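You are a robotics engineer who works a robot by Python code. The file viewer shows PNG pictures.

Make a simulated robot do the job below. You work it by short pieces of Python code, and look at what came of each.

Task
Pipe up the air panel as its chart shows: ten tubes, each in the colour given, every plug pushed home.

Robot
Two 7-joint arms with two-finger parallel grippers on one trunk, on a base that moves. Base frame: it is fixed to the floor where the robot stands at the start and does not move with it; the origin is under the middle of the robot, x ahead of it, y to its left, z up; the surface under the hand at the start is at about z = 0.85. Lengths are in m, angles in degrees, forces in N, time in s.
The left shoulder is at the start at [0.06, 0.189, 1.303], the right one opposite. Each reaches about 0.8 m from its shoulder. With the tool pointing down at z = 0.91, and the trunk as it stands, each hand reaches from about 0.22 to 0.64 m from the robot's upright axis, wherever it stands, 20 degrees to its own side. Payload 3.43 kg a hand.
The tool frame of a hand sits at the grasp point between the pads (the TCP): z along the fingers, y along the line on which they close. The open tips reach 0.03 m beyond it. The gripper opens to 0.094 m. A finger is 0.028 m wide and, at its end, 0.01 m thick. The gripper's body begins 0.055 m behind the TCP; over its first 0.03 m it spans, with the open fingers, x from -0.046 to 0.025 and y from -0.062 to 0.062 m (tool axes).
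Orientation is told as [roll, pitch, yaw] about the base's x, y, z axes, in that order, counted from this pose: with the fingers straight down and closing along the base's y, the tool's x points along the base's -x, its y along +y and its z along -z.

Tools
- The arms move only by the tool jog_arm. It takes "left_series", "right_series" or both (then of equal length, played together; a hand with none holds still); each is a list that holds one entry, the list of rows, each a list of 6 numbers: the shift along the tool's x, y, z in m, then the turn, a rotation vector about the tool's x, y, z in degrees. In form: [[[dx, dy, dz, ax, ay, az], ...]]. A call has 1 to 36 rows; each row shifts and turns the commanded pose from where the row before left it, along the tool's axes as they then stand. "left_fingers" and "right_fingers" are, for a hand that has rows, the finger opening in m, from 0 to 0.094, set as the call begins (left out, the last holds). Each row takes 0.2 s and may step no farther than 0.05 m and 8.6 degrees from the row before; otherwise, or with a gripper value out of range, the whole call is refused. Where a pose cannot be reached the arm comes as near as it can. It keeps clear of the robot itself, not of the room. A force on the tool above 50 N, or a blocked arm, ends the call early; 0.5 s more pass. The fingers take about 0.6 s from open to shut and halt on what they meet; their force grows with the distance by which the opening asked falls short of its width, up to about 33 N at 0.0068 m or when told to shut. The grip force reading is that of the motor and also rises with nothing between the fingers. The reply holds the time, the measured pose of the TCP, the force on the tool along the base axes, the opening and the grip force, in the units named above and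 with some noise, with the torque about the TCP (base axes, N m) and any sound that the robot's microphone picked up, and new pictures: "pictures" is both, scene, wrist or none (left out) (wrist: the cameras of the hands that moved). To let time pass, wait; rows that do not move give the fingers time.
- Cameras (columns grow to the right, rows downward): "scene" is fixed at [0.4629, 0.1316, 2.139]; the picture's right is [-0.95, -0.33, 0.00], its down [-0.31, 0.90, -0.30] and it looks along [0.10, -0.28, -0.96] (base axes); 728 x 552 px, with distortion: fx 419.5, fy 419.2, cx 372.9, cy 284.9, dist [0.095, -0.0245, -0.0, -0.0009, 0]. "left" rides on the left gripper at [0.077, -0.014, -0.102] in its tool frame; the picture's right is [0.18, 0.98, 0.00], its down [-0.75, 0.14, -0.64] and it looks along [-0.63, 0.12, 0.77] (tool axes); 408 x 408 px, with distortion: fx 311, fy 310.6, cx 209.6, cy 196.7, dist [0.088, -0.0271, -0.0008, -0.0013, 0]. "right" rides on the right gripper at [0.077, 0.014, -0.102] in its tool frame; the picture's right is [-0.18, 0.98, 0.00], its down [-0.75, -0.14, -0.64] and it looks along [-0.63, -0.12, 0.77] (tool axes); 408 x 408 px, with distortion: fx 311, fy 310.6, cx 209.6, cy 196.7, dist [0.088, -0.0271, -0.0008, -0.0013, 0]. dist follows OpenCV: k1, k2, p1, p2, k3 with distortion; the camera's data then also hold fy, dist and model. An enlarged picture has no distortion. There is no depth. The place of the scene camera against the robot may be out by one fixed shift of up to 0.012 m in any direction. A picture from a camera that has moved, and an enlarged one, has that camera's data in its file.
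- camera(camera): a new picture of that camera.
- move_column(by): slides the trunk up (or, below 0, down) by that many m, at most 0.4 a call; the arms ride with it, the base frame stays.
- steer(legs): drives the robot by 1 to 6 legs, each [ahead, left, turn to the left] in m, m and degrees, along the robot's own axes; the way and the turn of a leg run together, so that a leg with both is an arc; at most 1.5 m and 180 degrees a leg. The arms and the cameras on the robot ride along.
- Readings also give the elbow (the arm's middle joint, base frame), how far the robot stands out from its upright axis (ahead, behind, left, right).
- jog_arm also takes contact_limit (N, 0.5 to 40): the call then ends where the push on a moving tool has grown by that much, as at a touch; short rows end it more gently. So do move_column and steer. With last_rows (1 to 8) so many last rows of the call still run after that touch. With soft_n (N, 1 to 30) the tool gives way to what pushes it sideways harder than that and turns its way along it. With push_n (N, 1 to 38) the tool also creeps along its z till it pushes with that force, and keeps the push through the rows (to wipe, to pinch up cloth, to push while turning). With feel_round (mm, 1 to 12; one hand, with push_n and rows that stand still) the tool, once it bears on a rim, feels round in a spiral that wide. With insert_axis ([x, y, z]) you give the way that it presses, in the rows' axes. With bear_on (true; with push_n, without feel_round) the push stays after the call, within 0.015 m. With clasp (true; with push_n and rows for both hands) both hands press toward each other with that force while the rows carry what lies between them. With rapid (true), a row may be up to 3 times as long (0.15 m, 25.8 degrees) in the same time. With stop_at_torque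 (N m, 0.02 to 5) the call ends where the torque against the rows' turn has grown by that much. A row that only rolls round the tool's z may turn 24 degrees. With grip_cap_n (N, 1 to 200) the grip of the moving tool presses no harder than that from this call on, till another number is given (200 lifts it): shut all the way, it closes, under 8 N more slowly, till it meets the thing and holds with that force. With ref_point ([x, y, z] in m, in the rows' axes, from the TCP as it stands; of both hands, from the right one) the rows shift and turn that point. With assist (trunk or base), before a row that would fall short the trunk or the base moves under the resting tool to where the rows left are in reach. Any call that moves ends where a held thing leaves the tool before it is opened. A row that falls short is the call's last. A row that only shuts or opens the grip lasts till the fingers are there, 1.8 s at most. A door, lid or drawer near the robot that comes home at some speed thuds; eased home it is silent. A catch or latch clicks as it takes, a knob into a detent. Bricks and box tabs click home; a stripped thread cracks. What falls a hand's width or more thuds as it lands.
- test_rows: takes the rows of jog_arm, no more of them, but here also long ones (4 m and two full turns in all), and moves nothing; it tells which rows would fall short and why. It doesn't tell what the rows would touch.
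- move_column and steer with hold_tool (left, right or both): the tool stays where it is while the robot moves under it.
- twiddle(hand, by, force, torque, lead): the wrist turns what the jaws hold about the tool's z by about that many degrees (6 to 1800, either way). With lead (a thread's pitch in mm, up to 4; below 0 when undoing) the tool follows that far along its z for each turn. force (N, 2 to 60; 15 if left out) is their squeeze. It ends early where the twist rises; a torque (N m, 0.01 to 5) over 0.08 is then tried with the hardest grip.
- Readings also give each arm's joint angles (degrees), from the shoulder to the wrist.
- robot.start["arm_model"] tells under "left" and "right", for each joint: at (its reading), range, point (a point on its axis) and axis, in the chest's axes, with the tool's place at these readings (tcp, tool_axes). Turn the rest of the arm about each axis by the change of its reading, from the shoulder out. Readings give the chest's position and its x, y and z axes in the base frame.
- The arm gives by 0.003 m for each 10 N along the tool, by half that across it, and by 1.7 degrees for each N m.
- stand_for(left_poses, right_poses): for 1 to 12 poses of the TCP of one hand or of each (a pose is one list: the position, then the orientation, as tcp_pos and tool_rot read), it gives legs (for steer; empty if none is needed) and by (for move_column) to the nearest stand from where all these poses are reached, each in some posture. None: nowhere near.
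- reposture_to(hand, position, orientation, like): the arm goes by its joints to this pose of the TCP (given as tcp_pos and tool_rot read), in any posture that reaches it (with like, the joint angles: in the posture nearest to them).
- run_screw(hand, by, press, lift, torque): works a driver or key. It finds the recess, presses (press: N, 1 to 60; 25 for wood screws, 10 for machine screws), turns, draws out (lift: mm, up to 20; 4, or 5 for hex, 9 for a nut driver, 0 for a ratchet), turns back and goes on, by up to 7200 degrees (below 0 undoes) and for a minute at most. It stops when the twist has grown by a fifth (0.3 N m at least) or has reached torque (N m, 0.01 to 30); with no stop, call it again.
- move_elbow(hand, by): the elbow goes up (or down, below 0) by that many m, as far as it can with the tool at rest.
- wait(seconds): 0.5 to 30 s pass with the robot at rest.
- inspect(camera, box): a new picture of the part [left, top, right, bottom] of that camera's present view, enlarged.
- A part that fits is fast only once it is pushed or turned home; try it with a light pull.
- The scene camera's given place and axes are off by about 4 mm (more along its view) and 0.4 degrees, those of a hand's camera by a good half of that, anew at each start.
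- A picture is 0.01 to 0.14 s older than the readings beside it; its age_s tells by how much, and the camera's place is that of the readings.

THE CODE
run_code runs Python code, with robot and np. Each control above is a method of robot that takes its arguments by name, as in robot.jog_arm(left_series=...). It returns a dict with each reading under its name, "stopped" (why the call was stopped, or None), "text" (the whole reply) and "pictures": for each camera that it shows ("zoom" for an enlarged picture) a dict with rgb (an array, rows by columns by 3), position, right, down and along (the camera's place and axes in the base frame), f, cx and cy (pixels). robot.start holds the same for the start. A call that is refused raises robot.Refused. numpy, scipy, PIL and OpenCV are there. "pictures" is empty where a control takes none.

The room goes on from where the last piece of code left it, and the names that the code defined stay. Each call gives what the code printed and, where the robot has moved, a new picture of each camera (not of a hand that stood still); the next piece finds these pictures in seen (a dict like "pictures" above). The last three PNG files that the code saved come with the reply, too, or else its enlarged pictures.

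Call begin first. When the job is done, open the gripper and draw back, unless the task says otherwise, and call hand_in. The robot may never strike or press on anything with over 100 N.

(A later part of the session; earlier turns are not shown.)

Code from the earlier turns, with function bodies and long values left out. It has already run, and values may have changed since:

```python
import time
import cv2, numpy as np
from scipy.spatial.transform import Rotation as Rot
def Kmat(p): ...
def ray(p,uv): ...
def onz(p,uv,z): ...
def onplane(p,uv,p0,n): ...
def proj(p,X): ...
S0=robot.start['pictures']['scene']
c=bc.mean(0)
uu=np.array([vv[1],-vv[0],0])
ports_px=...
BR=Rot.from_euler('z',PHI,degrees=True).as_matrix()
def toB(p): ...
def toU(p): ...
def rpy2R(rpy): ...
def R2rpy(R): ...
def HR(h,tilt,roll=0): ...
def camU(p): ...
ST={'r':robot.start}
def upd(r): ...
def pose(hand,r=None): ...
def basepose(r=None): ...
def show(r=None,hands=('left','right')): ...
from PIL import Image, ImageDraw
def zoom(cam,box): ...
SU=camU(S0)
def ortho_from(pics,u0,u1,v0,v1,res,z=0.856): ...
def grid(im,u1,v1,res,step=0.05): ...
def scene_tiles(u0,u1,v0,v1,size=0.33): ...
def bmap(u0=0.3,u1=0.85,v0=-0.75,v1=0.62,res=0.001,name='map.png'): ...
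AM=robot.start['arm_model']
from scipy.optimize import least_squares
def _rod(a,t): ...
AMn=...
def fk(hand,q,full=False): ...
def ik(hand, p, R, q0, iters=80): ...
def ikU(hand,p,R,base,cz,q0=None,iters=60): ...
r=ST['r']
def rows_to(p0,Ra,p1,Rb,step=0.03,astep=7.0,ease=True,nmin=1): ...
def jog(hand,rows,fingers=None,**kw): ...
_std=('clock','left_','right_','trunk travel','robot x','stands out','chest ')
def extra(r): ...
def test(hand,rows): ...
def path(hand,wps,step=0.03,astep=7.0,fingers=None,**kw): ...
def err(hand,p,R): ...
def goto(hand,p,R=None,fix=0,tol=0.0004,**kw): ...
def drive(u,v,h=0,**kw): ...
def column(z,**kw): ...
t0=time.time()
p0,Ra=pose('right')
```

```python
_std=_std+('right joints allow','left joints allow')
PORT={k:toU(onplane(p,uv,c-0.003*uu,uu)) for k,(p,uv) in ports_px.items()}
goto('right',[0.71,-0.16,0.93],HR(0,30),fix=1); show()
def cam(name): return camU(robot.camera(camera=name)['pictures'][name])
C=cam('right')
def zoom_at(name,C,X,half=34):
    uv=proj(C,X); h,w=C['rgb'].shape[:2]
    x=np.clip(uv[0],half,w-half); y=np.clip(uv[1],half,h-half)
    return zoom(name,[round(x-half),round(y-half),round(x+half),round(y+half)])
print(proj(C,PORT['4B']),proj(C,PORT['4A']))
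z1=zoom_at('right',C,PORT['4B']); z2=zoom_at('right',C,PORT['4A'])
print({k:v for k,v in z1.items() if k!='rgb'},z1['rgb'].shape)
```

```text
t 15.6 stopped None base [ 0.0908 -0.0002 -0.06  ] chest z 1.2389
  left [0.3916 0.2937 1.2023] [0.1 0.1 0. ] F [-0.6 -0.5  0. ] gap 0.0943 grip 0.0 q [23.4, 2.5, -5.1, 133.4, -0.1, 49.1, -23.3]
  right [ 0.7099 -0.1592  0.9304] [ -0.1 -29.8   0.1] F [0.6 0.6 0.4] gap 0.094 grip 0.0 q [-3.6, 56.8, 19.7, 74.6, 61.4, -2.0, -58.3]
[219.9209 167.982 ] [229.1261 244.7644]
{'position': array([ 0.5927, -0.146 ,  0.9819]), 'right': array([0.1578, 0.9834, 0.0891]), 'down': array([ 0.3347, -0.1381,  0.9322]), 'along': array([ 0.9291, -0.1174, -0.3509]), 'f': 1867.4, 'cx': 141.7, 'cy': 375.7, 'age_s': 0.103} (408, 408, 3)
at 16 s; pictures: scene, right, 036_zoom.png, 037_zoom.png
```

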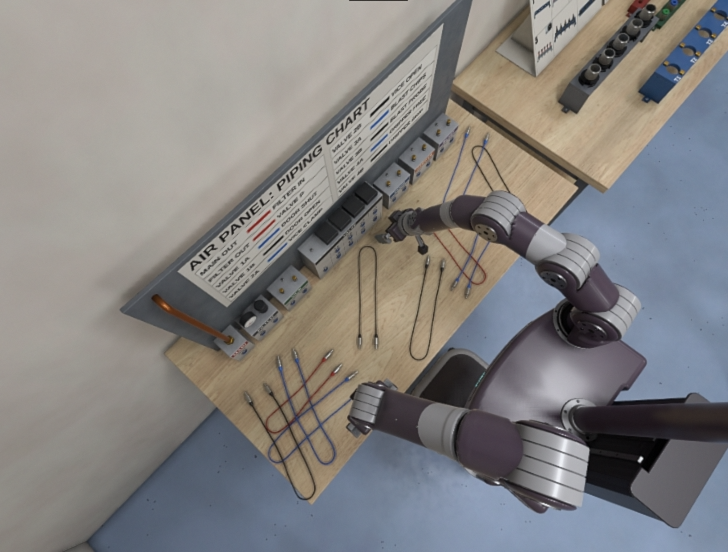

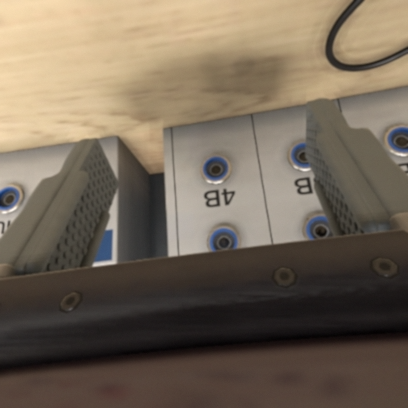

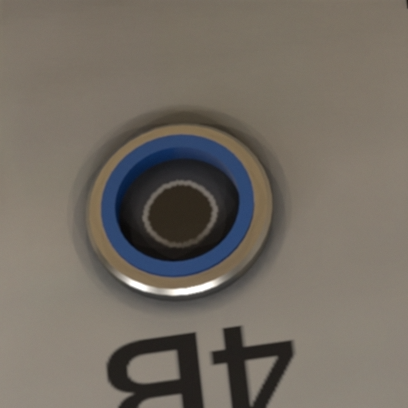

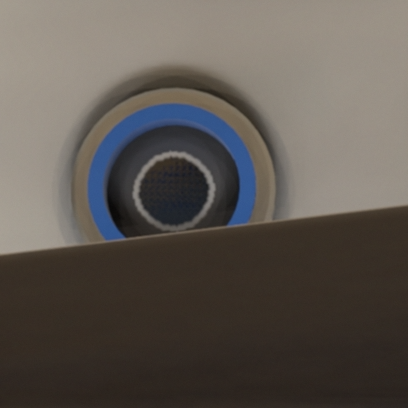

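```python
def bluescore(rgb):
    f=rgb.astype(np.float32); f=cv2.GaussianBlur(f,(0,0),1.0)
    return (f[...,2]-f[...,0])/(f.sum(-1)+20)
def fit_circle(P):
    A=np.c_[2*P,np.ones(len(P))]; s=np.linalg.lstsq(A,(P**2).sum(1),rcond=None)[0]; return s[:2],np.sqrt(s[2]+s[:2]@s[:2])
def ring(z,X,rfix=None,dbg=False):
    """find the blue ring near X (bench frame) on the plane u=X[0]; returns centre (3D), radius, inlier share"""
    s=bluescore(z['rgb']); m=(s>0.11).astype(np.uint8)
    cs,_=cv2.findContours(m,cv2.RETR_EXTERNAL,cv2.CHAIN_APPROX_NONE)
    cs=[c_.reshape(-1,2) for c_ in cs if len(c_)>40]
    if not cs: return None
    pts=np.vstack(cs).astype(float); h,w=m.shape
    pts=pts[(pts[:,0]>1)&(pts[:,1]>1)&(pts[:,0]<w-2)&(pts[:,1]<h-2)]
    if len(pts)<40: return None
    Q=onplane(z,pts,X,np.array([1.,0,0]))[:,1:]
    Q=Q[np.linalg.norm(Q-X[1:],axis=1)<0.02]
    if len(Q)<40: return None
    rg=np.random.default_rng(0); best=None
    for it in range(300):
        c_,r_=fit_circle(Q[rg.choice(len(Q),3,replace=False)])
        if not (0.0076<r_<0.0094): continue
        n=(np.abs(np.linalg.norm(Q-c_,axis=1)-r_)<0.0002).sum()
        if best is None or n>best[0]: best=(n,c_,r_)
    if best is None: return None
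    _,c_,r_=best
    for it in range(3):
        inl=np.abs(np.linalg.norm(Q-c_,axis=1)-r_)<0.00025; c_,r_=fit_circle(Q[inl])
    ang=np.arctan2(*(Q[inl]-c_).T); cov=len(np.unique(np.floor(ang/(2*np.pi)*36)))/36
    return np.r_[X[0],c_],r_,cov
print(ring(z1,PORT['4B']),ring(z2,PORT['4A']),PORT['4B'],PORT['4A'])
OBS={'left':[],'right':[]}
def observe(hand,names,mincov=0.8):
    r=upd(robot.wait(seconds=0.5)); C=cam(hand); p,R=pose(hand)
    for k in names:
        uv=proj(C,PORT[k])
        if not(20<uv[0]<388 and 20<uv[1]<250): continue
        z=zoom_at(hand,C,PORT[k]); o=ring(z,PORT[k])
        if o is None or o[2]<mincov: continue
        d=o[0]-z['position']; n=np.array([d@z['right'],d@z['down']])/(d@z['along'])
        OBS[hand].append(dict(k=k,n=n,p=p,R=R,cam={kk:z[kk] for kk in ('position','right','down','along')},rad=o[1]/np.linalg.norm(d),X=o[0]))
        print(k,o[0],round(o[1],5),round(o[2],2),end=' ; ')
    print()
names=['1B','2B','3B','4B','1A','2A','3A','4A','DOPEN','DSHUT']
for p,o in [([0.71,-0.16,0.93],(0,30)),([0.72,-0.13,0.96],(0,35)),([0.66,-0.13,0.98],(0,30)),([0.70,-0.22,0.96],(25,30)),([0.70,-0.08,0.96],(-25,30)),([0.73,-0.16,0.92],(0,25)),([0.72,-0.16,1.02],(0,15)),([0.68,-0.16,0.95],(0,45)),([0.69,-0.15,0.96],(0,30,18)),([0.69,-0.15,0.96],(0,30,-18))]:
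    goto('right',p,HR(*o)); observe('right',names)
show()
```

```text
(array([ 0.7777, -0.1637,  0.8927]), np.float64(0.008394731210358152), 1.0) (array([ 0.7777, -0.1636,  0.9421]), np.float64(0.00844336493115567), 0.7222222222222222) [ 0.7777 -0.1607  0.893 ] [ 0.7777 -0.1604  0.9443]
4B [ 0.7777 -0.1645  0.8906] 0.00843 1.0 ; 
2B [ 0.7777 -0.0497  0.8936] 0.00842 1.0 ; 3B [ 0.7777 -0.1066  0.8932] 0.00837 1.0 ; 4B [ 0.7777 -0.1637  0.8928] 0.00841 1.0 ; 3A [ 0.7777 -0.1066  0.9424] 0.00839 1.0 ; 4A [ 0.7777 -0.1638  0.9421] 0.00845 1.0 ; DOPEN [ 0.7777 -0.2581  0.8922] 0.00855 1.0 ; 
3B [ 0.7777 -0.1056  0.8927] 0.00842 1.0 ; 4B [ 0.7777 -0.1631  0.8924] 0.00843 1.0 ; 3A [ 0.7777 -0.1056  0.9422] 0.0084 1.0 ; 4A [ 0.7777 -0.1631  0.9421] 0.00844 1.0 ; DSHUT [ 0.7777 -0.3099  0.8918] 0.00856 1.0 ; 
4B [ 0.7777 -0.1663  0.8936] 0.00839 1.0 ; 4A [ 0.7777 -0.1663  0.9428] 0.00839 1.0 ; DOPEN [ 0.7777 -0.2598  0.8932] 0.00838 1.0 ; DSHUT [ 0.7777 -0.3113  0.893 ] 0.00848 1.0 ; 
3B [ 0.7777 -0.1044  0.8915] 0.00852 1.0 ; 4B [ 0.7777 -0.1627  0.8909] 0.00859 1.0 ; 3A [ 0.7777 -0.1044  0.9413] 0.00855 1.0 ; 4A [ 0.7777 -0.1626  0.941 ] 0.00862 1.0 ; 
4B [ 0.7777 -0.1629  0.8925] 0.00835 1.0 ; 
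NOTE: right hand out of reach, approached as far as the arm can: row 1 (row 1: joint 5 at its end (1 is at the shoulder); short by 0.013 m and 2.0 degrees)
goto off [-0.0099 -0.0005  0.1014] 10.633976487262732
4B [ 0.7777 -0.163   0.8924] 0.00836 1.0 ; 
NOTE: right hand out of reach, approached as far as the arm can: row 4 (row 4: joint 3 at its end (1 is at the shoulder); short by 0.007 m and 2.0 degrees)
goto off [-0.0058 -0.0013  0.0033] 2.5512053535990384
3B [ 0.7777 -0.1072  0.8915] 0.00843 1.0 ; 4B [ 0.7777 -0.1646  0.8913] 0.00844 1.0 ; 3A [ 0.7777 -0.1072  0.941 ] 0.00846 0.89 ; 4A [ 0.7777 -0.1646  0.9409] 0.00847 1.0 ; DSHUT [ 0.7777 -0.3114  0.8909] 0.00858 1.0 ; 
1B [0.7777 0.006  0.8941] 0.00838 1.0 ; 3B [ 0.7777 -0.1074  0.8934] 0.0084 1.0 ; 4B [ 0.7777 -0.1646  0.8931] 0.00841 1.0 ; 3A [ 0.7777 -0.1074  0.9428] 0.00838 1.0 ; 4A [ 0.7777 -0.1645  0.9426] 0.00843 1.0 ; 
4B [ 0.7777 -0.1624  0.893 ] 0.00842 1.0 ; 4A [ 0.7777 -0.1624  0.9423] 0.00844 1.0 ; DOPEN [ 0.7777 -0.2568  0.8926] 0.0085 1.0 ; 
t 35.2 stopped None base [ 0.0908 -0.0002 -0.06  ] chest z 1.2344
  left [0.3924 0.2935 1.2022] [0.1 0.1 0. ] F [-0.2 -0.6 -0.2] gap 0.0943 grip 0.0 q [23.4, 6.0, -12.7, 136.7, -0.1, 49.9, -23.3]
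  right [ 0.6889 -0.1499  0.9621] [-18.  -30.1   0.2] F [-0.8  0.1  0.5] gap 0.094 grip 0.1 q [-13.1, 51.2, 22.2, 76.7, 99.3, -24.5, -87.8]
at 35 s; pictures: scene, right, 127_zoom.png, 128_zoom.png, 129_zoom.png
```

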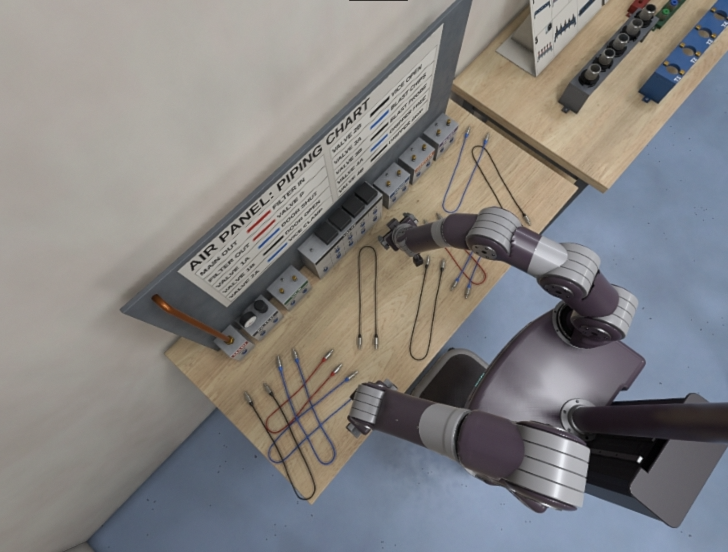

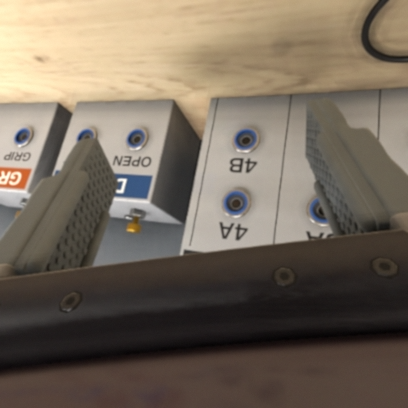

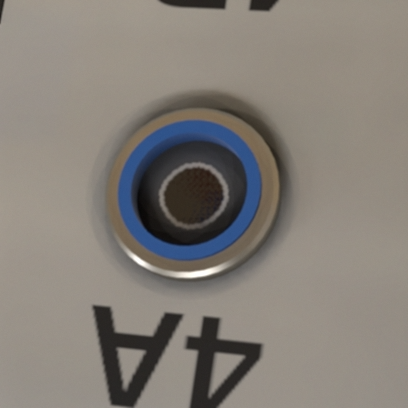

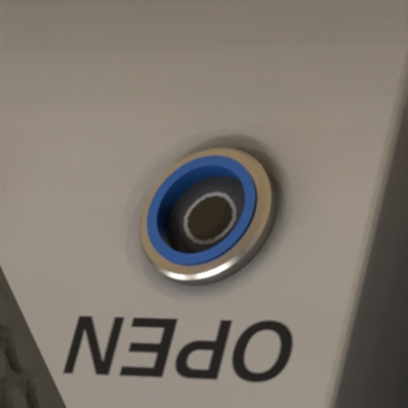

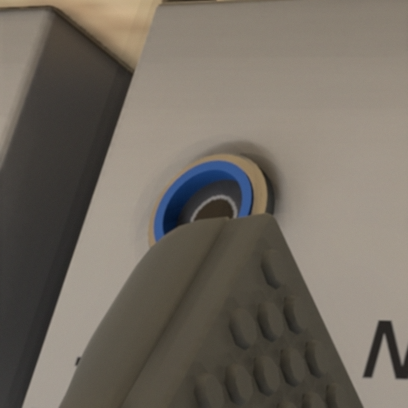

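```python
def camR(c_): return np.stack([c_['right'],c_['down'],c_['along']],1)
def calib(hand,sp=0.0008,sa=0.15):
    ob=OBS[hand]; ks=sorted({o['k'] for o in ob}); 
    keys=[]; idx=[]
    for o in ob:
        t=tuple(o['p'].round(5))
        if t not in keys: keys.append(t)
        idx.append(keys.index(t))
    def unpack(x): return x[:3],x[3:6],x[6],x[7],x[8],x[9:9+2*len(ks)].reshape(-1,2),x[9+2*len(ks):].reshape(-1,6)
    def res(x):
        dt,dr,u0,sl,rad,vz,pn=unpack(x); out=[]
        for o,i in zip(ob,idx):
            Rc=camR(o['cam']); v_,z_=vz[ks.index(o['k'])]; X=np.array([u0+sl*v_,v_,z_])
            pos=o['cam']['position']+Rc@dt+pn[i,:3]; Rc2=Rot.from_rotvec(pn[i,3:]).as_matrix()@Rc@Rot.from_rotvec(dr).as_matrix()
            d=Rc2.T@(X-pos); out+=list((d[:2]/d[2]-o['n'])/0.0006); out.append((rad/np.linalg.norm(d)/o['rad']-1)/0.01)
        out+=list(pn[:,:3].ravel()/sp)+list(pn[:,3:].ravel()/np.radians(sa))+list(dt/0.003)+list(dr/np.radians(0.4))+[sl/0.005]
        return np.array(out)
    x0=np.r_[np.zeros(6),0.7777,0,0.0084,np.array([PORT[k][1:] for k in ks]).ravel(),np.zeros(6*len(keys))]
    s=least_squares(res,x0,x_scale=1e-3); dt,dr,u0,sl,rad,vz,pn=unpack(s.x)
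    cov=np.linalg.inv(s.jac.T@s.jac); sd=np.sqrt(np.diag(cov))
    print('dt',dt,sd[:3],'dr',np.degrees(dr),np.degrees(sd[3:6]),'u0',u0,sd[6],'slope',sl,'rad',rad,'cost',s.cost,len(ob))
    for k,w in zip(ks,vz): print(k,w,w-PORT[k][1:])
    print(np.c_[pn[:,:3]*1000,np.degrees(pn[:,3:])].round(2))
    return dt,dr,u0,sl,rad,dict(zip(ks,vz))
CR=calib('right')
for o in OBS['right'][::6]: print(o['R'].T@(o['cam']['position']-o['p']),(o['R'].T@camR(o['cam'])).ravel())
```

```text
dt [ 0.0007 -0.0012 -0.0005] [0.0015 0.0019 0.0021] dr [ 0.022   0.3359 -0.0123] [0.1927 0.2138 0.2773] u0 0.7822203667011787 0.0014132516431431276 slope 0.0023366113296529154 rad 0.008650117756356625 cost 8.607219878036313 35
1B [0.0139 0.8894] [ 0.0019 -0.0023]
2B [-0.0446  0.8891] [ 0.0007 -0.0049]
3A [-0.1035  0.9397] [-0.0002 -0.0047]
3B [-0.1034  0.889 ] [ 0.     -0.0045]
4A [-0.1622  0.9395] [-0.0018 -0.0048]
4B [-0.1621  0.8889] [-0.0014 -0.0041]
DOPEN [-0.2583  0.8887] [-0.0016 -0.003 ]
DSHUT [-0.3111  0.8887] [-0.002  -0.0027]
[[ 0.3   0.48  0.75  0.02 -0.1   0.06]
 [-0.21  0.68 -0.06 -0.03  0.02  0.05]
 [-0.24 -0.4   0.12 -0.02 -0.   -0.02]
 [ 0.19 -0.12 -0.37 -0.01  0.03 -0.03]
 [ 0.85 -0.03  0.08 -0.04 -0.06  0.1 ]
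 [-0.21 -0.45 -0.06 -0.02  0.02 -0.05]
 [-0.18 -0.38 -0.03 -0.02  0.01 -0.04]
 [-0.07  0.43  0.16  0.07 -0.02  0.04]
 [-0.12  0.04 -0.69 -0.02  0.08  0.01]
 [-0.3  -0.25  0.09  0.01  0.01 -0.04]]
[ 0.0764  0.0133 -0.1019] [-0.1841 -0.754  -0.6304  0.9829 -0.1412 -0.1181  0.     -0.6415  0.7672]
[ 0.0755  0.0138 -0.1009] [-0.1848 -0.7526 -0.6321  0.9827 -0.1407 -0.1199  0.0012 -0.6433  0.7656]
[ 0.0765  0.0128 -0.1014] [-0.1833 -0.7548 -0.6299  0.983  -0.1411 -0.1168 -0.0008 -0.6406  0.7678]
[ 0.0771  0.015  -0.101 ] [-0.1852 -0.7525 -0.6319  0.9828 -0.1431 -0.1176 -0.002  -0.6428  0.7661]
[ 0.0756  0.0127 -0.1022] [-0.1828 -0.7541 -0.6307  0.9831 -0.1406 -0.117  -0.0004 -0.6415  0.7671]
[ 0.0757  0.0151 -0.1039] [-0.1852 -0.7526 -0.6317  0.9827 -0.1415 -0.1197  0.0006 -0.643   0.7659]
at 35 s; pictures: none, as the robot has not moved
```

```python
r=robot.camera(camera='right'); print(r.keys(), r['text'])
for i in range(5):
    r=upd(robot.wait(seconds=0.5)); C=cam('right'); p,R=pose('right'); z=zoom_at('right',C,PORT['4B']); o=ring(z,PORT['4B'])
    print(p,C['position'],z['position'],R.T@(C['position']-p),o[0],proj(z,o[0])-[z['cx'],z['cy']])
for i in range(6):
    r=jog('right',[[0]*6],pictures='wrist'); C=camU(r['pictures']['right']); p,R=pose('right'); z=zoom_at('right',C,PORT['4B']); o=ring(z,PORT['4B'])
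    print(p,C['position'],z['position'],R.T@(C['position']-p),o[0],proj(z,o[0])-[z['cx'],z['cy']])
```

```text
dict_keys(['stopped', 'text', 'taken', 'pictures']) taken
[ 0.6888 -0.15    0.9621] [ 0.5775 -0.1046  1.0026] [ 0.5775 -0.1046  1.0026] [ 0.0759  0.0156 -0.1005] [ 0.7777 -0.1625  0.893 ] [ 214.5398 -346.0116]
[ 0.6889 -0.15    0.9621] [ 0.5775 -0.1045  1.0026] [ 0.5775 -0.1045  1.0026] [ 0.0759  0.0156 -0.1005] [ 0.7777 -0.1625  0.893 ] [ 214.2856 -346.2659]
[ 0.6889 -0.15    0.9621] [ 0.5775 -0.1045  1.0026] [ 0.5775 -0.1045  1.0026] [ 0.0759  0.0156 -0.1005] [ 0.7777 -0.1625  0.893 ] [ 214.2722 -346.1264]
[ 0.6889 -0.15    0.9621] [ 0.5775 -0.1045  1.0026] [ 0.5775 -0.1045  1.0026] [ 0.0759  0.0156 -0.1005] [ 0.7777 -0.1625  0.893 ] [ 214.2949 -346.2969]
[ 0.6889 -0.15    0.9621] [ 0.5775 -0.1045  1.0026] [ 0.5775 -0.1045  1.0026] [ 0.0759  0.0156 -0.1005] [ 0.7777 -0.1625  0.893 ] [ 214.235  -346.2469]
[ 0.6889 -0.15    0.9621] [ 0.5775 -0.1046  1.0026] [ 0.5775 -0.1046  1.0026] [ 0.076   0.0155 -0.1006] [ 0.7777 -0.1625  0.893 ] [ 214.2784 -345.7976]
[ 0.6889 -0.15    0.9621] [ 0.5775 -0.1045  1.0026] [ 0.5775 -0.1045  1.0026] [ 0.0759  0.0156 -0.1005] [ 0.7777 -0.1625  0.893 ] [ 214.2503 -346.2019]
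[ 0.6889 -0.15    0.9621] [ 0.5775 -0.1046  1.0026] [ 0.5775 -0.1046  1.0026] [ 0.076   0.0155 -0.1006] [ 0.7777 -0.1625  0.893 ] [ 214.2735 -345.9913]
[ 0.6889 -0.15    0.9621] [ 0.5775 -0.1045  1.0026] [ 0.5775 -0.1045  1.0026] [ 0.0759  0.0156 -0.1005] [ 0.7777 -0.1625  0.893 ] [ 214.2438 -346.2766]
[ 0.6889 -0.15    0.9621] [ 0.5775 -0.1045  1.0026] [ 0.5775 -0.1045  1.0026] [ 0.0759  0.0156 -0.1005] [ 0.7777 -0.1625  0.893 ] [ 214.2438 -346.094 ]
[ 0.6889 -0.15    0.9621] [ 0.5775 -0.1045  1.0026] [ 0.5775 -0.1045  1.0026] [ 0.0759  0.0156 -0.1005] [ 0.7777 -0.1625  0.893 ] [ 214.2584 -346.0848]
at 40 s; pictures: scene, 154_zoom.png, 156_zoom.png, 158_zoom.png
```

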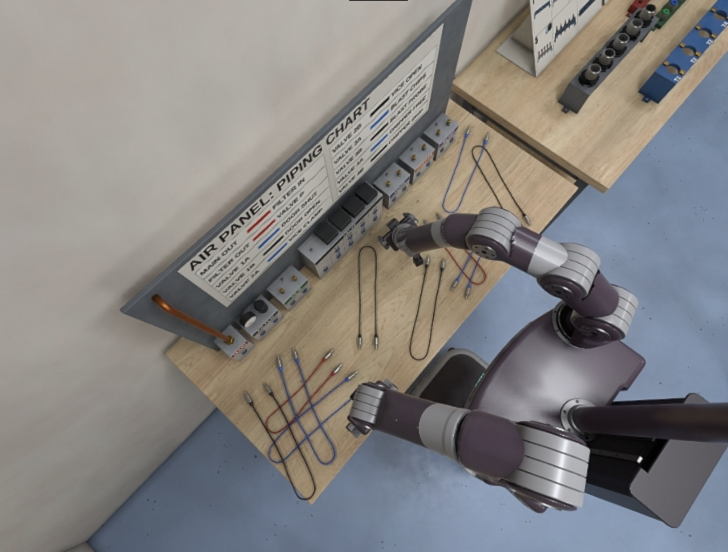

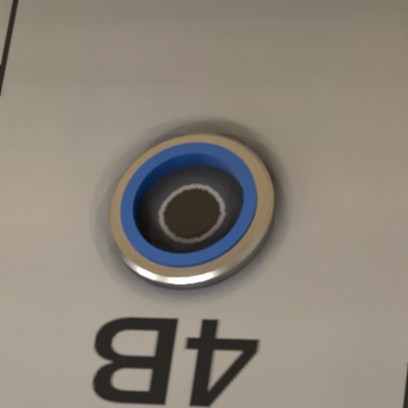

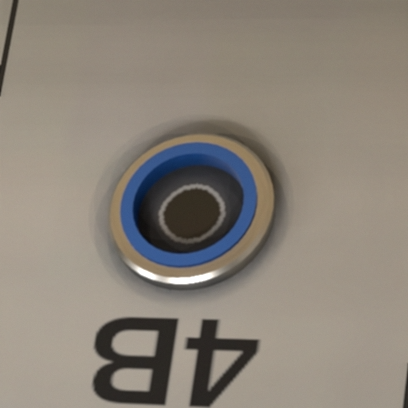

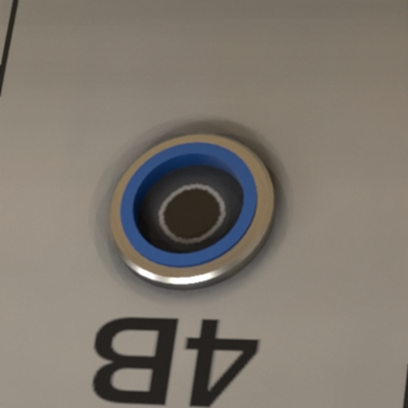

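```python
MOUNT={}
ob=OBS['right']
Rm=Rot.from_matrix(np.array([o['R'].T@camR(o['cam']) for o in ob])).mean().as_matrix()
MOUNT['right']=(np.array([0.077,0.014,-0.102])+Rm@CR[0],Rm@Rot.from_rotvec(CR[1]).as_matrix())
print(MOUNT['right'])
def in_tool(hand,z):
    q=dict(z); t,Rm=MOUNT[hand]; q['position']=t; q['right'],q['down'],q['along']=Rm.T; return q
def rectify(z,origin,ex,ey,nx,ny,res):
    a,b=np.meshgrid(np.arange(nx)*res,np.arange(ny)*res)
    X=np.array(origin)+a[...,None]*np.array(ex)+b[...,None]*np.array(ey)
    uv=proj(z,X.reshape(-1,3)).reshape(ny,nx,2).astype(np.float32)
    return cv2.remap(np.ascontiguousarray(z['rgb']).astype(np.uint8),uv[...,0],uv[...,1],cv2.INTER_CUBIC)
goto('right',[0.62,-0.19,1.0],HR(0,15))
z=in_tool('right',zoom('right',[20,120,180,280]))
im=rectify(z,[-0.04,-0.047,-0.03],[1,0,0],[0,0,1],640,640,0.000125)
I=Image.fromarray(np.clip(im*1.8,0,255).astype(np.uint8)); d=ImageDraw.Draw(I,'RGBA')
for k in range(9):
    d.line([(k*80,0),(k*80,640)],fill=(255,0,0,90)); d.line([(0,k*80),(640,k*80)],fill=(255,0,0,90)); d.text((k*80+2,2),str(-40+10*k),fill=(255,255,0)); d.text((2,k*80+12),str(-30+10*k),fill=(255,255,0))
I.save('pad.png'); Image.fromarray(z['rgb']).resize((816,816)).save('padraw.png')
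show()
```

```text
(array([ 0.0781,  0.0149, -0.1017]), array([[-0.1803, -0.7536, -0.6322],
       [ 0.9836, -0.141 , -0.1125],
       [-0.0044, -0.6421,  0.7666]]))
NOTE: right hand out of reach, approached as far as the arm can: row 5 (row 5: joint 5 at its end (1 is at the shoulder); short by 0.011 m and 3.0 degrees)
goto off [-0.0077 -0.0053  0.0076] 2.9926427230546495
t 41.0 stopped None base [ 0.0908 -0.0002 -0.06  ] chest z 1.2344
  left [0.3925 0.2933 1.2022] [0.1 0.1 0. ] F [ 0.2 -0.  -0.5] gap 0.0943 grip 0.0 q [23.4, 6.0, -12.7, 136.7, -0.1, 49.9, -23.3]
  right [ 0.6277 -0.1847  0.9924] [ -2.1 -17.   -0.4] F [-0.5  0.5  0.1] gap 0.094 grip 0.1 q [-1.6, 52.3, -5.8, 107.1, 163.3, -9.7, -161.5]
at 41 s; pictures: scene, right, pad.png, padraw.png
```

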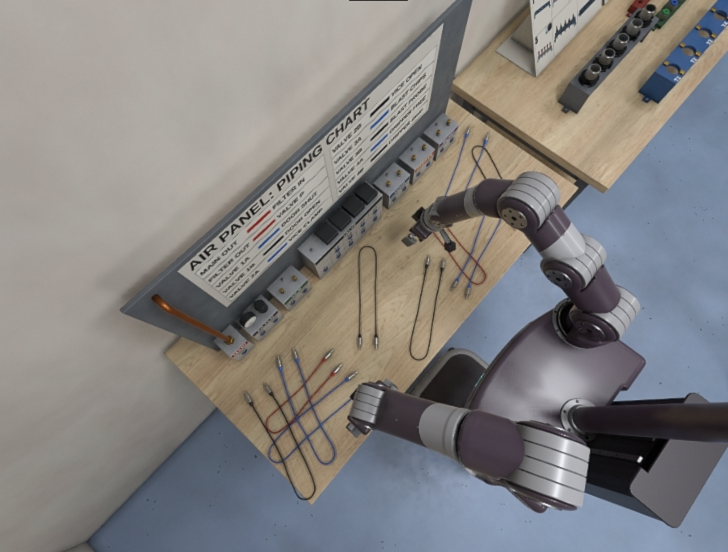

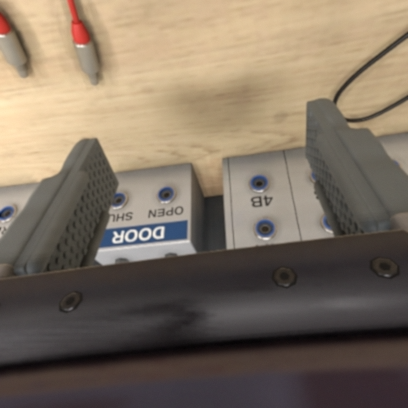

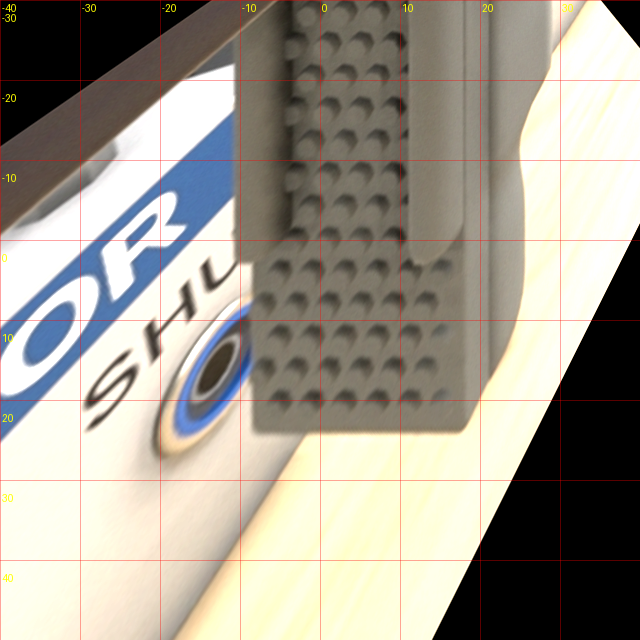

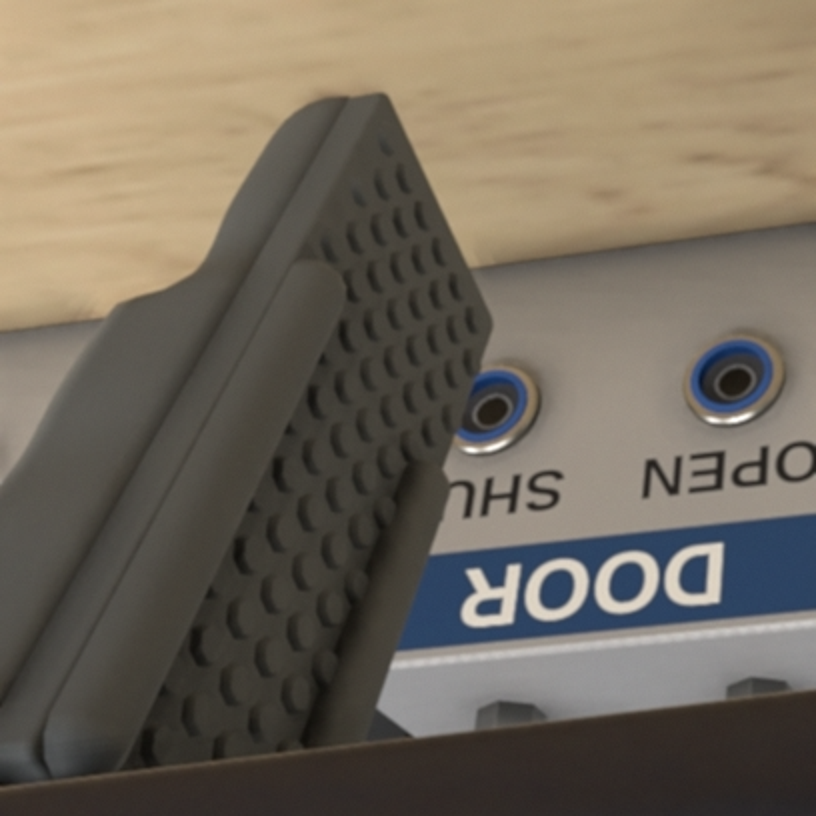

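```python
def cz(): return ST['r']['chest position'][2]
def repose(hand,p,R,like=None):
    if like is None:
        like,e,mg=ikU(hand,p,R,basepose(),cz())
        if e>0.002: print('ik err',e)
    r=upd(robot.reposture_to(hand=hand,position=[float(x) for x in toB(p)],orientation=[float(x) for x in R2rpy(BR@R)],like=[float(x) for x in like]))
    if r['stopped']: print('STOPPED',r['stopped'])
    ex=extra(r)
    if ex: print('NOTE:',ex)
    return r
repose('right',[0.56,-0.22,1.10],HR(0,10)); show()
goto('left',[0.22,0.50,1.22],HR(50,0)); 
column(1.17); show()
print(onz(camU(robot.start['pictures']['left']),[(328,15)],0.0),onz(camU(robot.start['pictures']['left']),[(392,105)],0.85),onz(SU,[(90,543)],0.0),onz(SU,[(603,189)],0.88))
```

```text
t 44.5 stopped None base [ 0.0908 -0.0002 -0.06  ] chest z 1.2249
  left [0.3921 0.2926 1.2004] [0.1 0.1 0. ] F [-2.  -0.7 -0.2] gap 0.0943 grip 0.1 q [23.3, 5.3, -12.9, 135.7, -0.1, 51.9, -23.2]
  right [ 0.559  -0.2207  1.098 ] [ 0.3 -9.9 -0.3] F [-1.   0.2  0. ] gap 0.094 grip 0.0 q [4.9, 41.5, -27.4, 127.2, 2.1, 28.9, -6.4]
NOTE: left hand out of reach, approached as far as the arm can: row 7 (row 7: joint 6 at its end (1 is at the shoulder); short by 0.01 m and 2.0 degrees)
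goto off [-0.0658  0.0775  0.0068] 19.261028597446582
t 47.7 stopped None base [ 0.0908 -0.0002 -0.06  ] chest z 1.1709
  left [0.2856 0.4223 1.1584] [-0.   0.2 30.7] F [ 0.  -0.9  0.1] gap 0.0943 grip 0.2 q [59.9, 5.2, -12.4, 132.2, 0.1, 55.0, -29.4]
  right [ 0.5604 -0.2201  1.0455] [  0.4 -10.   -0.3] F [-0.4  0.4 -0.1] gap 0.094 grip 0.1 q [5.0, 39.9, -24.4, 125.7, 2.2, 28.9, -6.5]
[0.0652 0.8593 0.    ] [0.1218 0.7317 0.85  ] [0.9504 1.4719 0.    ] [ 0.2904 -0.7397  0.88  ]
at 48 s; pictures: scene, right, left
```

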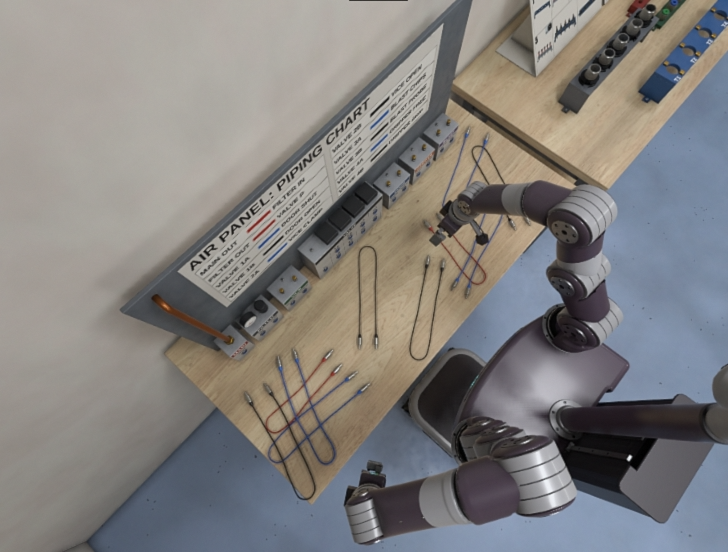

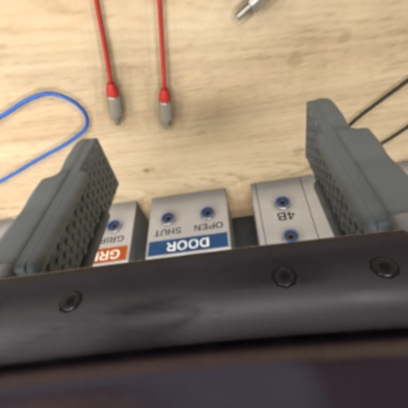

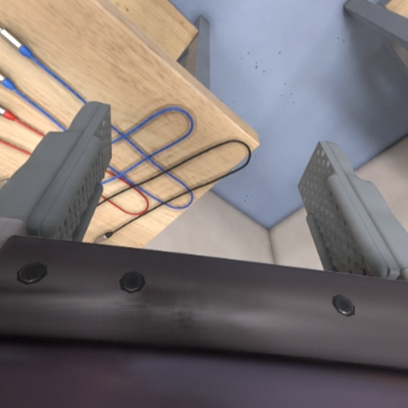

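```python
goto('right',[0.575,-0.165,0.94],HR(30,0)); show(hands=['right'])
C=cam('right'); X=np.array([0.558,-0.172,0.857]); z=zoom_at('right',C,X,half=68)
def topview(z,X,h,half=0.045,res=0.000125,zz=None):
    a=np.array([np.cos(np.radians(h)),np.sin(np.radians(h)),0]); b=np.array([a[1],-a[0],0]); X=np.array(X,float)
    if zz is not None: X[2]=zz
    n=int(2*half/res); im=rectify(z,X-half*a-half*b,a,b,n,n,res)
    return im
def gridmm(im,half,res,step=0.01):
    I=Image.fromarray(im); d=ImageDraw.Draw(I,'RGBA'); n=im.shape[0]
    for k in np.arange(-int(half/step),int(half/step)+1):
        x=(half+k*step)/res; d.line([(x,0),(x,n)],fill=(255,0,0,70)); d.line([(0,x),(n,x)],fill=(255,0,0,70)); d.text((x+2,2),'%d'%round(k*step*1000),fill=(255,255,0)); d.text((2,x+2),'%d'%round(k*step*1000),fill=(255,255,0))
    return I
gridmm(topview(z,X,-60),0.045,0.000125).save('plug.png'); print(z['position'])
```

```text
t 49.4 stopped None base [ 0.0908 -0.0002 -0.06  ] chest z 1.1709
  right [ 0.5754 -0.166   0.9387] [-0.4  0.4 30. ] F [0.4 0.5 0.2] gap 0.094 grip 0.1 q [-3.3, 57.3, -19.3, 112.0, -0.8, 30.2, -26.1]
[ 0.5017 -0.1911  1.0407]
at 49 s; pictures: scene, right, plug.png
```

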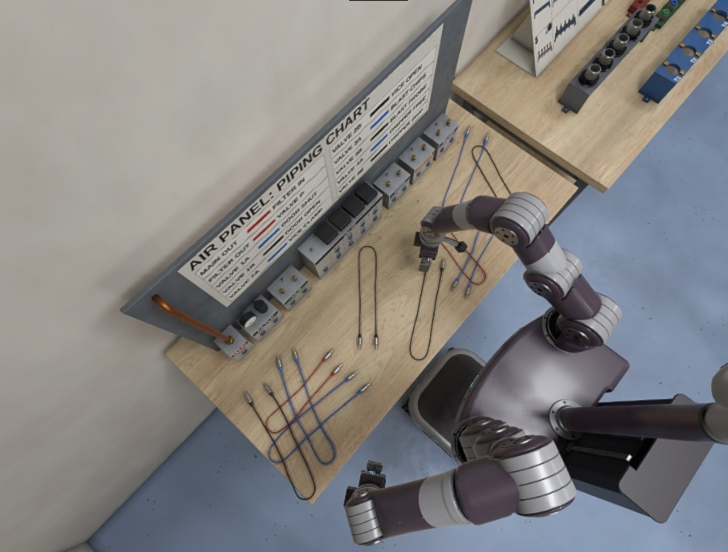

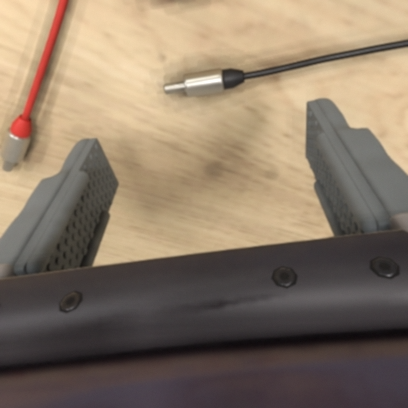

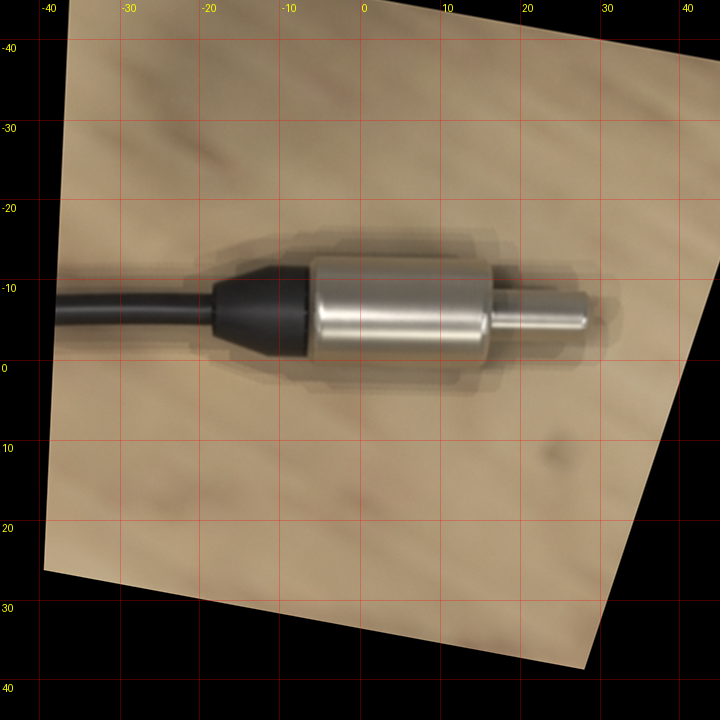

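```python
def F(hand,r=None): return toU((r or ST['r'])[hand+'_wrist_force'])
def shift(hand,d,n=1,tail=0,fingers=None,**kw):
    p,R=pose(hand); s=R.T@np.array(d,float)/n
    return jog(hand,[[float(s[0]),float(s[1]),float(s[2]),0,0,0]]*n+[[0]*6]*tail,fingers,**kw)
goto('right',[0.66,-0.17,0.90],HR(0,0),fingers=0.02)
r=shift('right',[0,0,-0.03],n=15,contact_limit=2.5); show(hands=['right']); print(r['text'])
r=upd(robot.wait(seconds=0.5)); show(hands=['right']); print(cam('right')['position'])
shift('right',[0,0,0.01],n=2); goto('right',[0.655,-0.17,0.90],HR(0,20))
r=shift('right',[0,0,-0.03],n=15,contact_limit=2.5); show(hands=['right'])
r=upd(robot.wait(seconds=0.5)); show(hands=['right']); print(cam('right')['position'])
shift('right',[0,0,0.03],n=2)
```

```text
STOPPED: stopped in row 12 (right hand): the force on the tool changed by as much as was asked; the commanded pose now lies on the row's line, as far along as the tool got
NOTE: stopped in row 12 (right hand): the force on the tool changed by as much as was asked; the commanded pose now lies on the row's line, as far along as the tool got
t 53.9 stopped stopped in row 12 (right hand): the force on the tool changed by as much as was asked; the commanded pose now lies on the row's line, as far along as the tool got base [ 0.0908 -0.0002 -0.06  ] chest z 1.1711
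  right [ 0.6584 -0.1703  0.8806] [0.3 0.  0. ] F [ 0.5 -0.8  0.2] gap 0.0197 grip 0.0 q [-1.9, 75.7, -19.5, 83.5, 0.5, 40.1, 1.5]
clock: 53.9
left_tcp_pos: [0.4262, 0.2803, 1.1586]
left_tool_rot: [0.0, 0.2, 8.1]
left_wrist_force: [0.3, -0.2, -0.1]
left_moment: [0.0, 0.01, -0.05]
left_finger_gap: 0.0943
left_grip_force: 0.0
left_joint angles: [60.2, 5.2, -12.4, 132.2, 0.1, 55.1, -29.6]
left_elbow: [0.2316, 0.1315, 1.4925]
right_tcp_pos: [0.5421, -0.4106, 0.8806]
right_tool_rot: [0.3, 0.0, -22.6]
right_wrist_force: [0.2, -0.9, 0.2]
right_moment: [0.02, -0.01, 0.0]
right_finger_gap: 0.0197
right_grip_force: 0.0
right_joint angles: [-1.9, 75.7, -19.5, 83.5, 0.5, 40.1, 1.5]
right_elbow: [0.3488, -0.3401, 1.2715]
right joints allow a turn about the tool's z of: [170.0, -170.0]
trunk travel left (down, up): [-0.743, 0.247]
robot x, y, heading: [0.0837, -0.0351, -22.7]
stands out: [0.614, 0.256, 0.485, 0.266]
chest position: [0.0841, -0.0363, 1.1711]
chest axes: [[0.9237, -0.3832, -0.0015], [0.3832, 0.9237, -0.0006], [0.0016, -0.0001, 1.0]]
stopped in row 12 (right hand): the force on the tool changed by as much as was asked; the commanded pose now lies on the row's line, as far along as the tool got
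t 54.4 stopped None base [ 0.0908 -0.0002 -0.06  ] chest z 1.1712
  right [ 0.6585 -0.1693  0.8804] [ 0.3 -0.1  0. ] F [ 0.7  0.2 -0.2] gap 0.0197 grip 0.2 q [-2.0, 75.7, -19.5, 83.4, 0.5, 40.1, 1.7]
[ 0.5825 -0.1557  0.9829]
STOPPED: stopped in row 10 (right hand): the force on the tool changed by as much as was asked; the commanded pose now lies on the row's line, as far along as the tool got
NOTE: stopped in row 10 (right hand): the force on the tool changed by as much as was asked; the commanded pose now lies on the row's line, as far along as the tool got
t 58.8 stopped stopped in row 10 (right hand): the force on the tool changed by as much as was asked; the commanded pose now lies on the row's line, as far along as the tool got base [ 0.0908 -0.0002 -0.06  ] chest z 1.1711
  right [ 0.6564 -0.1678  0.8827] [ -0.2 -19.9   0.2] F [ 0.7  0.2 -0.1] gap 0.0203 grip 0.0 q [-2.7, 66.0, -14.7, 104.1, -13.7, 4.7, 16.2]
t 59.3 stopped None base [ 0.0908 -0.0002 -0.06  ] chest z 1.1712
  right [ 0.6566 -0.1679  0.8828] [ -0.3 -19.9   0.2] F [-0.5 -0.1 -0.3] gap 0.0199 grip 0.1 q [-2.7, 66.0, -14.7, 104.1, -13.9, 4.7, 16.3]
[ 0.5505 -0.1537  0.9538]
at 60 s; pictures: scene, right
```

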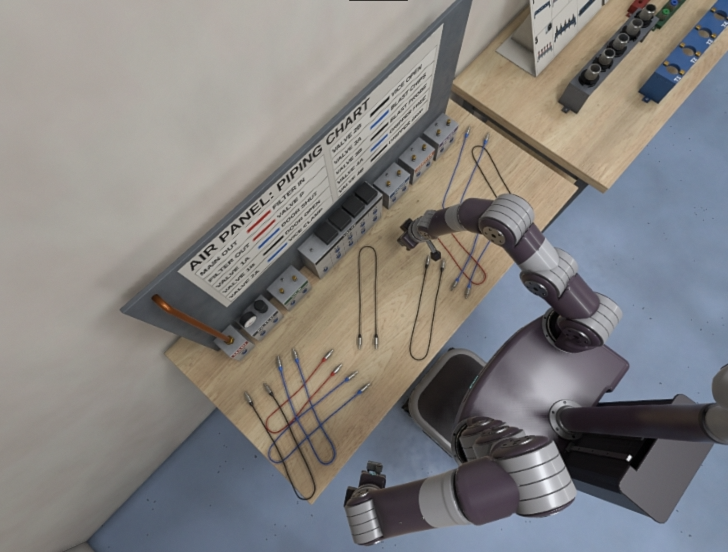

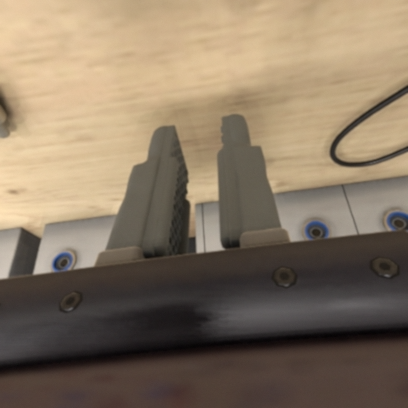

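```python
from scipy.optimize import minimize
ZP=0.8565
TH=np.linspace(0,2*np.pi,24,endpoint=False)
# s measured from the barrel's front face, forward positive
PARTS=[('boot',[(-0.0345,0.0032),(-0.028,0.0056),(-0.0225,0.0056)]),('barrel',[(-0.0225,0.0065),(0,0.0065)]),('nose',[(0,0.003),(0.012,0.003)])]
def hv(h,el=0): 
    h=np.radians(h); el=np.radians(el); return np.array([np.cos(h)*np.cos(el),np.sin(h)*np.cos(el),np.sin(el)])
def plug_polys(z,X,a):
    b=np.cross([0,0,1.],a); b/=np.linalg.norm(b); c_=np.cross(a,b); out=[]
    for nm,prof in PARTS:
        P=np.vstack([X+s*a+r_*(np.cos(TH)[:,None]*b+np.sin(TH)[:,None]*c_) for s,r_ in prof])
        D=P-z['position']; zc=D@z['along']; uv=np.c_[D@z['right']/zc*z['f']+z['cx'],D@z['down']/zc*z['f']+z['cy']]
        out.append((nm,cv2.convexHull(uv.astype(np.float32)).reshape(-1,2)))
    if (X-z['position'])@a>0: out=out[::-1]
    return out
def classmaps(z,col):
    f=cv2.GaussianBlur(z['rgb'].astype(np.float32),(0,0),1.0); S=f.sum(-1)+12
    rb=(f[...,0]-f[...,2])/S; rg=(f[...,0]-f[...,1])/S; lum=f.mean(-1)
    ok=(rb>0.05)&(rb<0.2)&(lum>60)
    w_rb=np.median(rb[ok]); wl=np.median(lum[ok])
    sg=lambda x:1/(1+np.exp(-np.clip(x,-20,20)))
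    blue=sg((-rb-0.10)/0.03); red=sg((rg-0.2)/0.03); black=sg((0.40*wl-lum)/(0.05*wl))*(1-blue)*(1-red)
    metal=sg((0.68*w_rb-rb)/(0.1*w_rb))*(1-blue)*(1-black)
    return dict(blue=blue,red=red,black=black)[col],metal
def fit_plug(z,X0,h0,col,rng=0.008,zz=ZP,verbose=True):
    boot,metal=classmaps(z,col); H,W=boot.shape; sc=2 if z['f']/np.linalg.norm(X0-z['position'])>3500 else 1
    if sc==2: boot=cv2.resize(boot,(W//2,H//2),interpolation=cv2.INTER_AREA); metal=cv2.resize(metal,(W//2,H//2),interpolation=cv2.INTER_AREA)
    A=boot-0.4; Bm=(metal-0.25)-0.8*boot
    def score(x):
        X=np.array([X0[0]+x[0]*1e-3,X0[1]+x[1]*1e-3,zz]); mb=np.zeros(A.shape,np.uint8); mm=mb.copy()
        for nm,poly in plug_polys(z,X,hv(h0+x[2])):
            pl=np.round(((poly+.5)/sc-.5)*16).astype(np.int32)
            cv2.fillConvexPoly(mb,pl,255 if nm=='boot' else 0,cv2.LINE_AA,4); cv2.fillConvexPoly(mm,pl,0 if nm=='boot' else 255,cv2.LINE_AA,4)
        return -(float((A*mb).sum())+float((Bm*mm).sum()))/255
    g=np.arange(-rng,rng+1e-6,0.004)*1e3
    cand=sorted([(score([a,b,c_]),a,b,c_) for a in g for b in g for c_ in (-12,0,12)])[:3]; best=None
    for c_ in cand:
        x0=np.array(c_[1:],float); s=minimize(score,x0,method='Nelder-Mead',options=dict(initial_simplex=np.vstack([x0,x0+np.diag([2,2,6])]),xatol=0.05,fatol=0.2))
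        if best is None or s.fun<best.fun: best=s
    x=best.x; X=np.array([X0[0]+x[0]*1e-3,X0[1]+x[1]*1e-3,zz]); 
    q=-best.fun*sc*sc/(z['f']/np.linalg.norm(X-z['position'])*1e-3)**2
    if verbose: print('plug',X,round(h0+x[2],1),'shift',x.round(1),'quality',round(q))
    return X,h0+x[2],q
def overlay(z,X,a,gain=1.0):
    im=np.clip(z['rgb'].astype(float)*gain,0,255).astype(np.uint8).copy()
    for nm,poly in plug_polys(z,X,a): cv2.polylines(im,[np.round(poly*16).astype(np.int32)],True,(0,255,0),1,cv2.LINE_AA,4)
    return im
TILT=20; MARG=0.004
def grasp_pose(X,h,tilt=TILT,marg=MARG,dz=0.0):
    t=np.radians(tilt); f=0.03*np.sin(t)+0.014*np.cos(t)+marg
    p=np.array(X,float)-f*hv(h); p[2]=0.85+0.03*np.cos(t)+0.014*np.sin(t)+dz
    return p,HR(h,tilt)
def hcam(hand,z):
    """zoom picture with the calibrated mount; pose = mean of the two noisy readings"""
    q=dict(z); p,R=pose(hand); t,Rm=MOUNT[hand]
    Rc=camR(z)@Rot.from_rotvec(CAL[hand][1]).as_matrix(); pc=z['position']+camR(z)@CAL[hand][0]
    Rc2=R@Rm; pc2=p+R@t
    Ra=Rot.from_matrix(np.array([Rc,Rc2])).mean().as_matrix()
    q['position']=(pc+pc2)/2; q['right'],q['down'],q['along']=Ra.T
    return q
CAL={'right':(CR[0],CR[1])}
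X0=np.array([0.5665,-0.1785,ZP]); h0=-60
p,R=grasp_pose(X0,h0,dz=0.035); q,e,mg=ikU('right',p,R,basepose(),cz()); print(q,e)
goto('right',[0.62,-0.17,0.95],HR(0,10))
goto('right',p,R,fingers=0.04); show(hands=['right'])
C=cam('right'); z=hcam('right',zoom_at('right',C,X0-0.012*hv(h0),half=50))
t0=time.time(); X,h,ql=fit_plug(z,X0,h0,'black'); print(time.time()-t0)
b_,m_=classmaps(z,'black')
Image.fromarray(np.hstack([overlay(z,X,hv(h)),(np.dstack([b_,m_,0*b_])*255).astype(np.uint8)])).save('fit.png')
```

```text
[-14.4108  29.7122  36.0161  90.205  -47.6654  26.3937 117.9123] 2.565827236941003e-16
t 63.7 stopped None base [ 0.0908 -0.0002 -0.06  ] chest z 1.1712
  right [ 0.5524 -0.1544  0.9185] [ -0.5 -20.3 -60.2] F [-0.2 -0.5 -0.2] gap 0.0398 grip 0.0 q [-14.8, 52.8, -8.9, 117.7, -57.2, 23.6, 129.2]
plug [ 0.5667 -0.1789  0.8565] -63.2 shift [ 0.2 -0.4 -3.2] quality 176
0.39096713066101074
at 64 s; pictures: scene, right, fit.png
```

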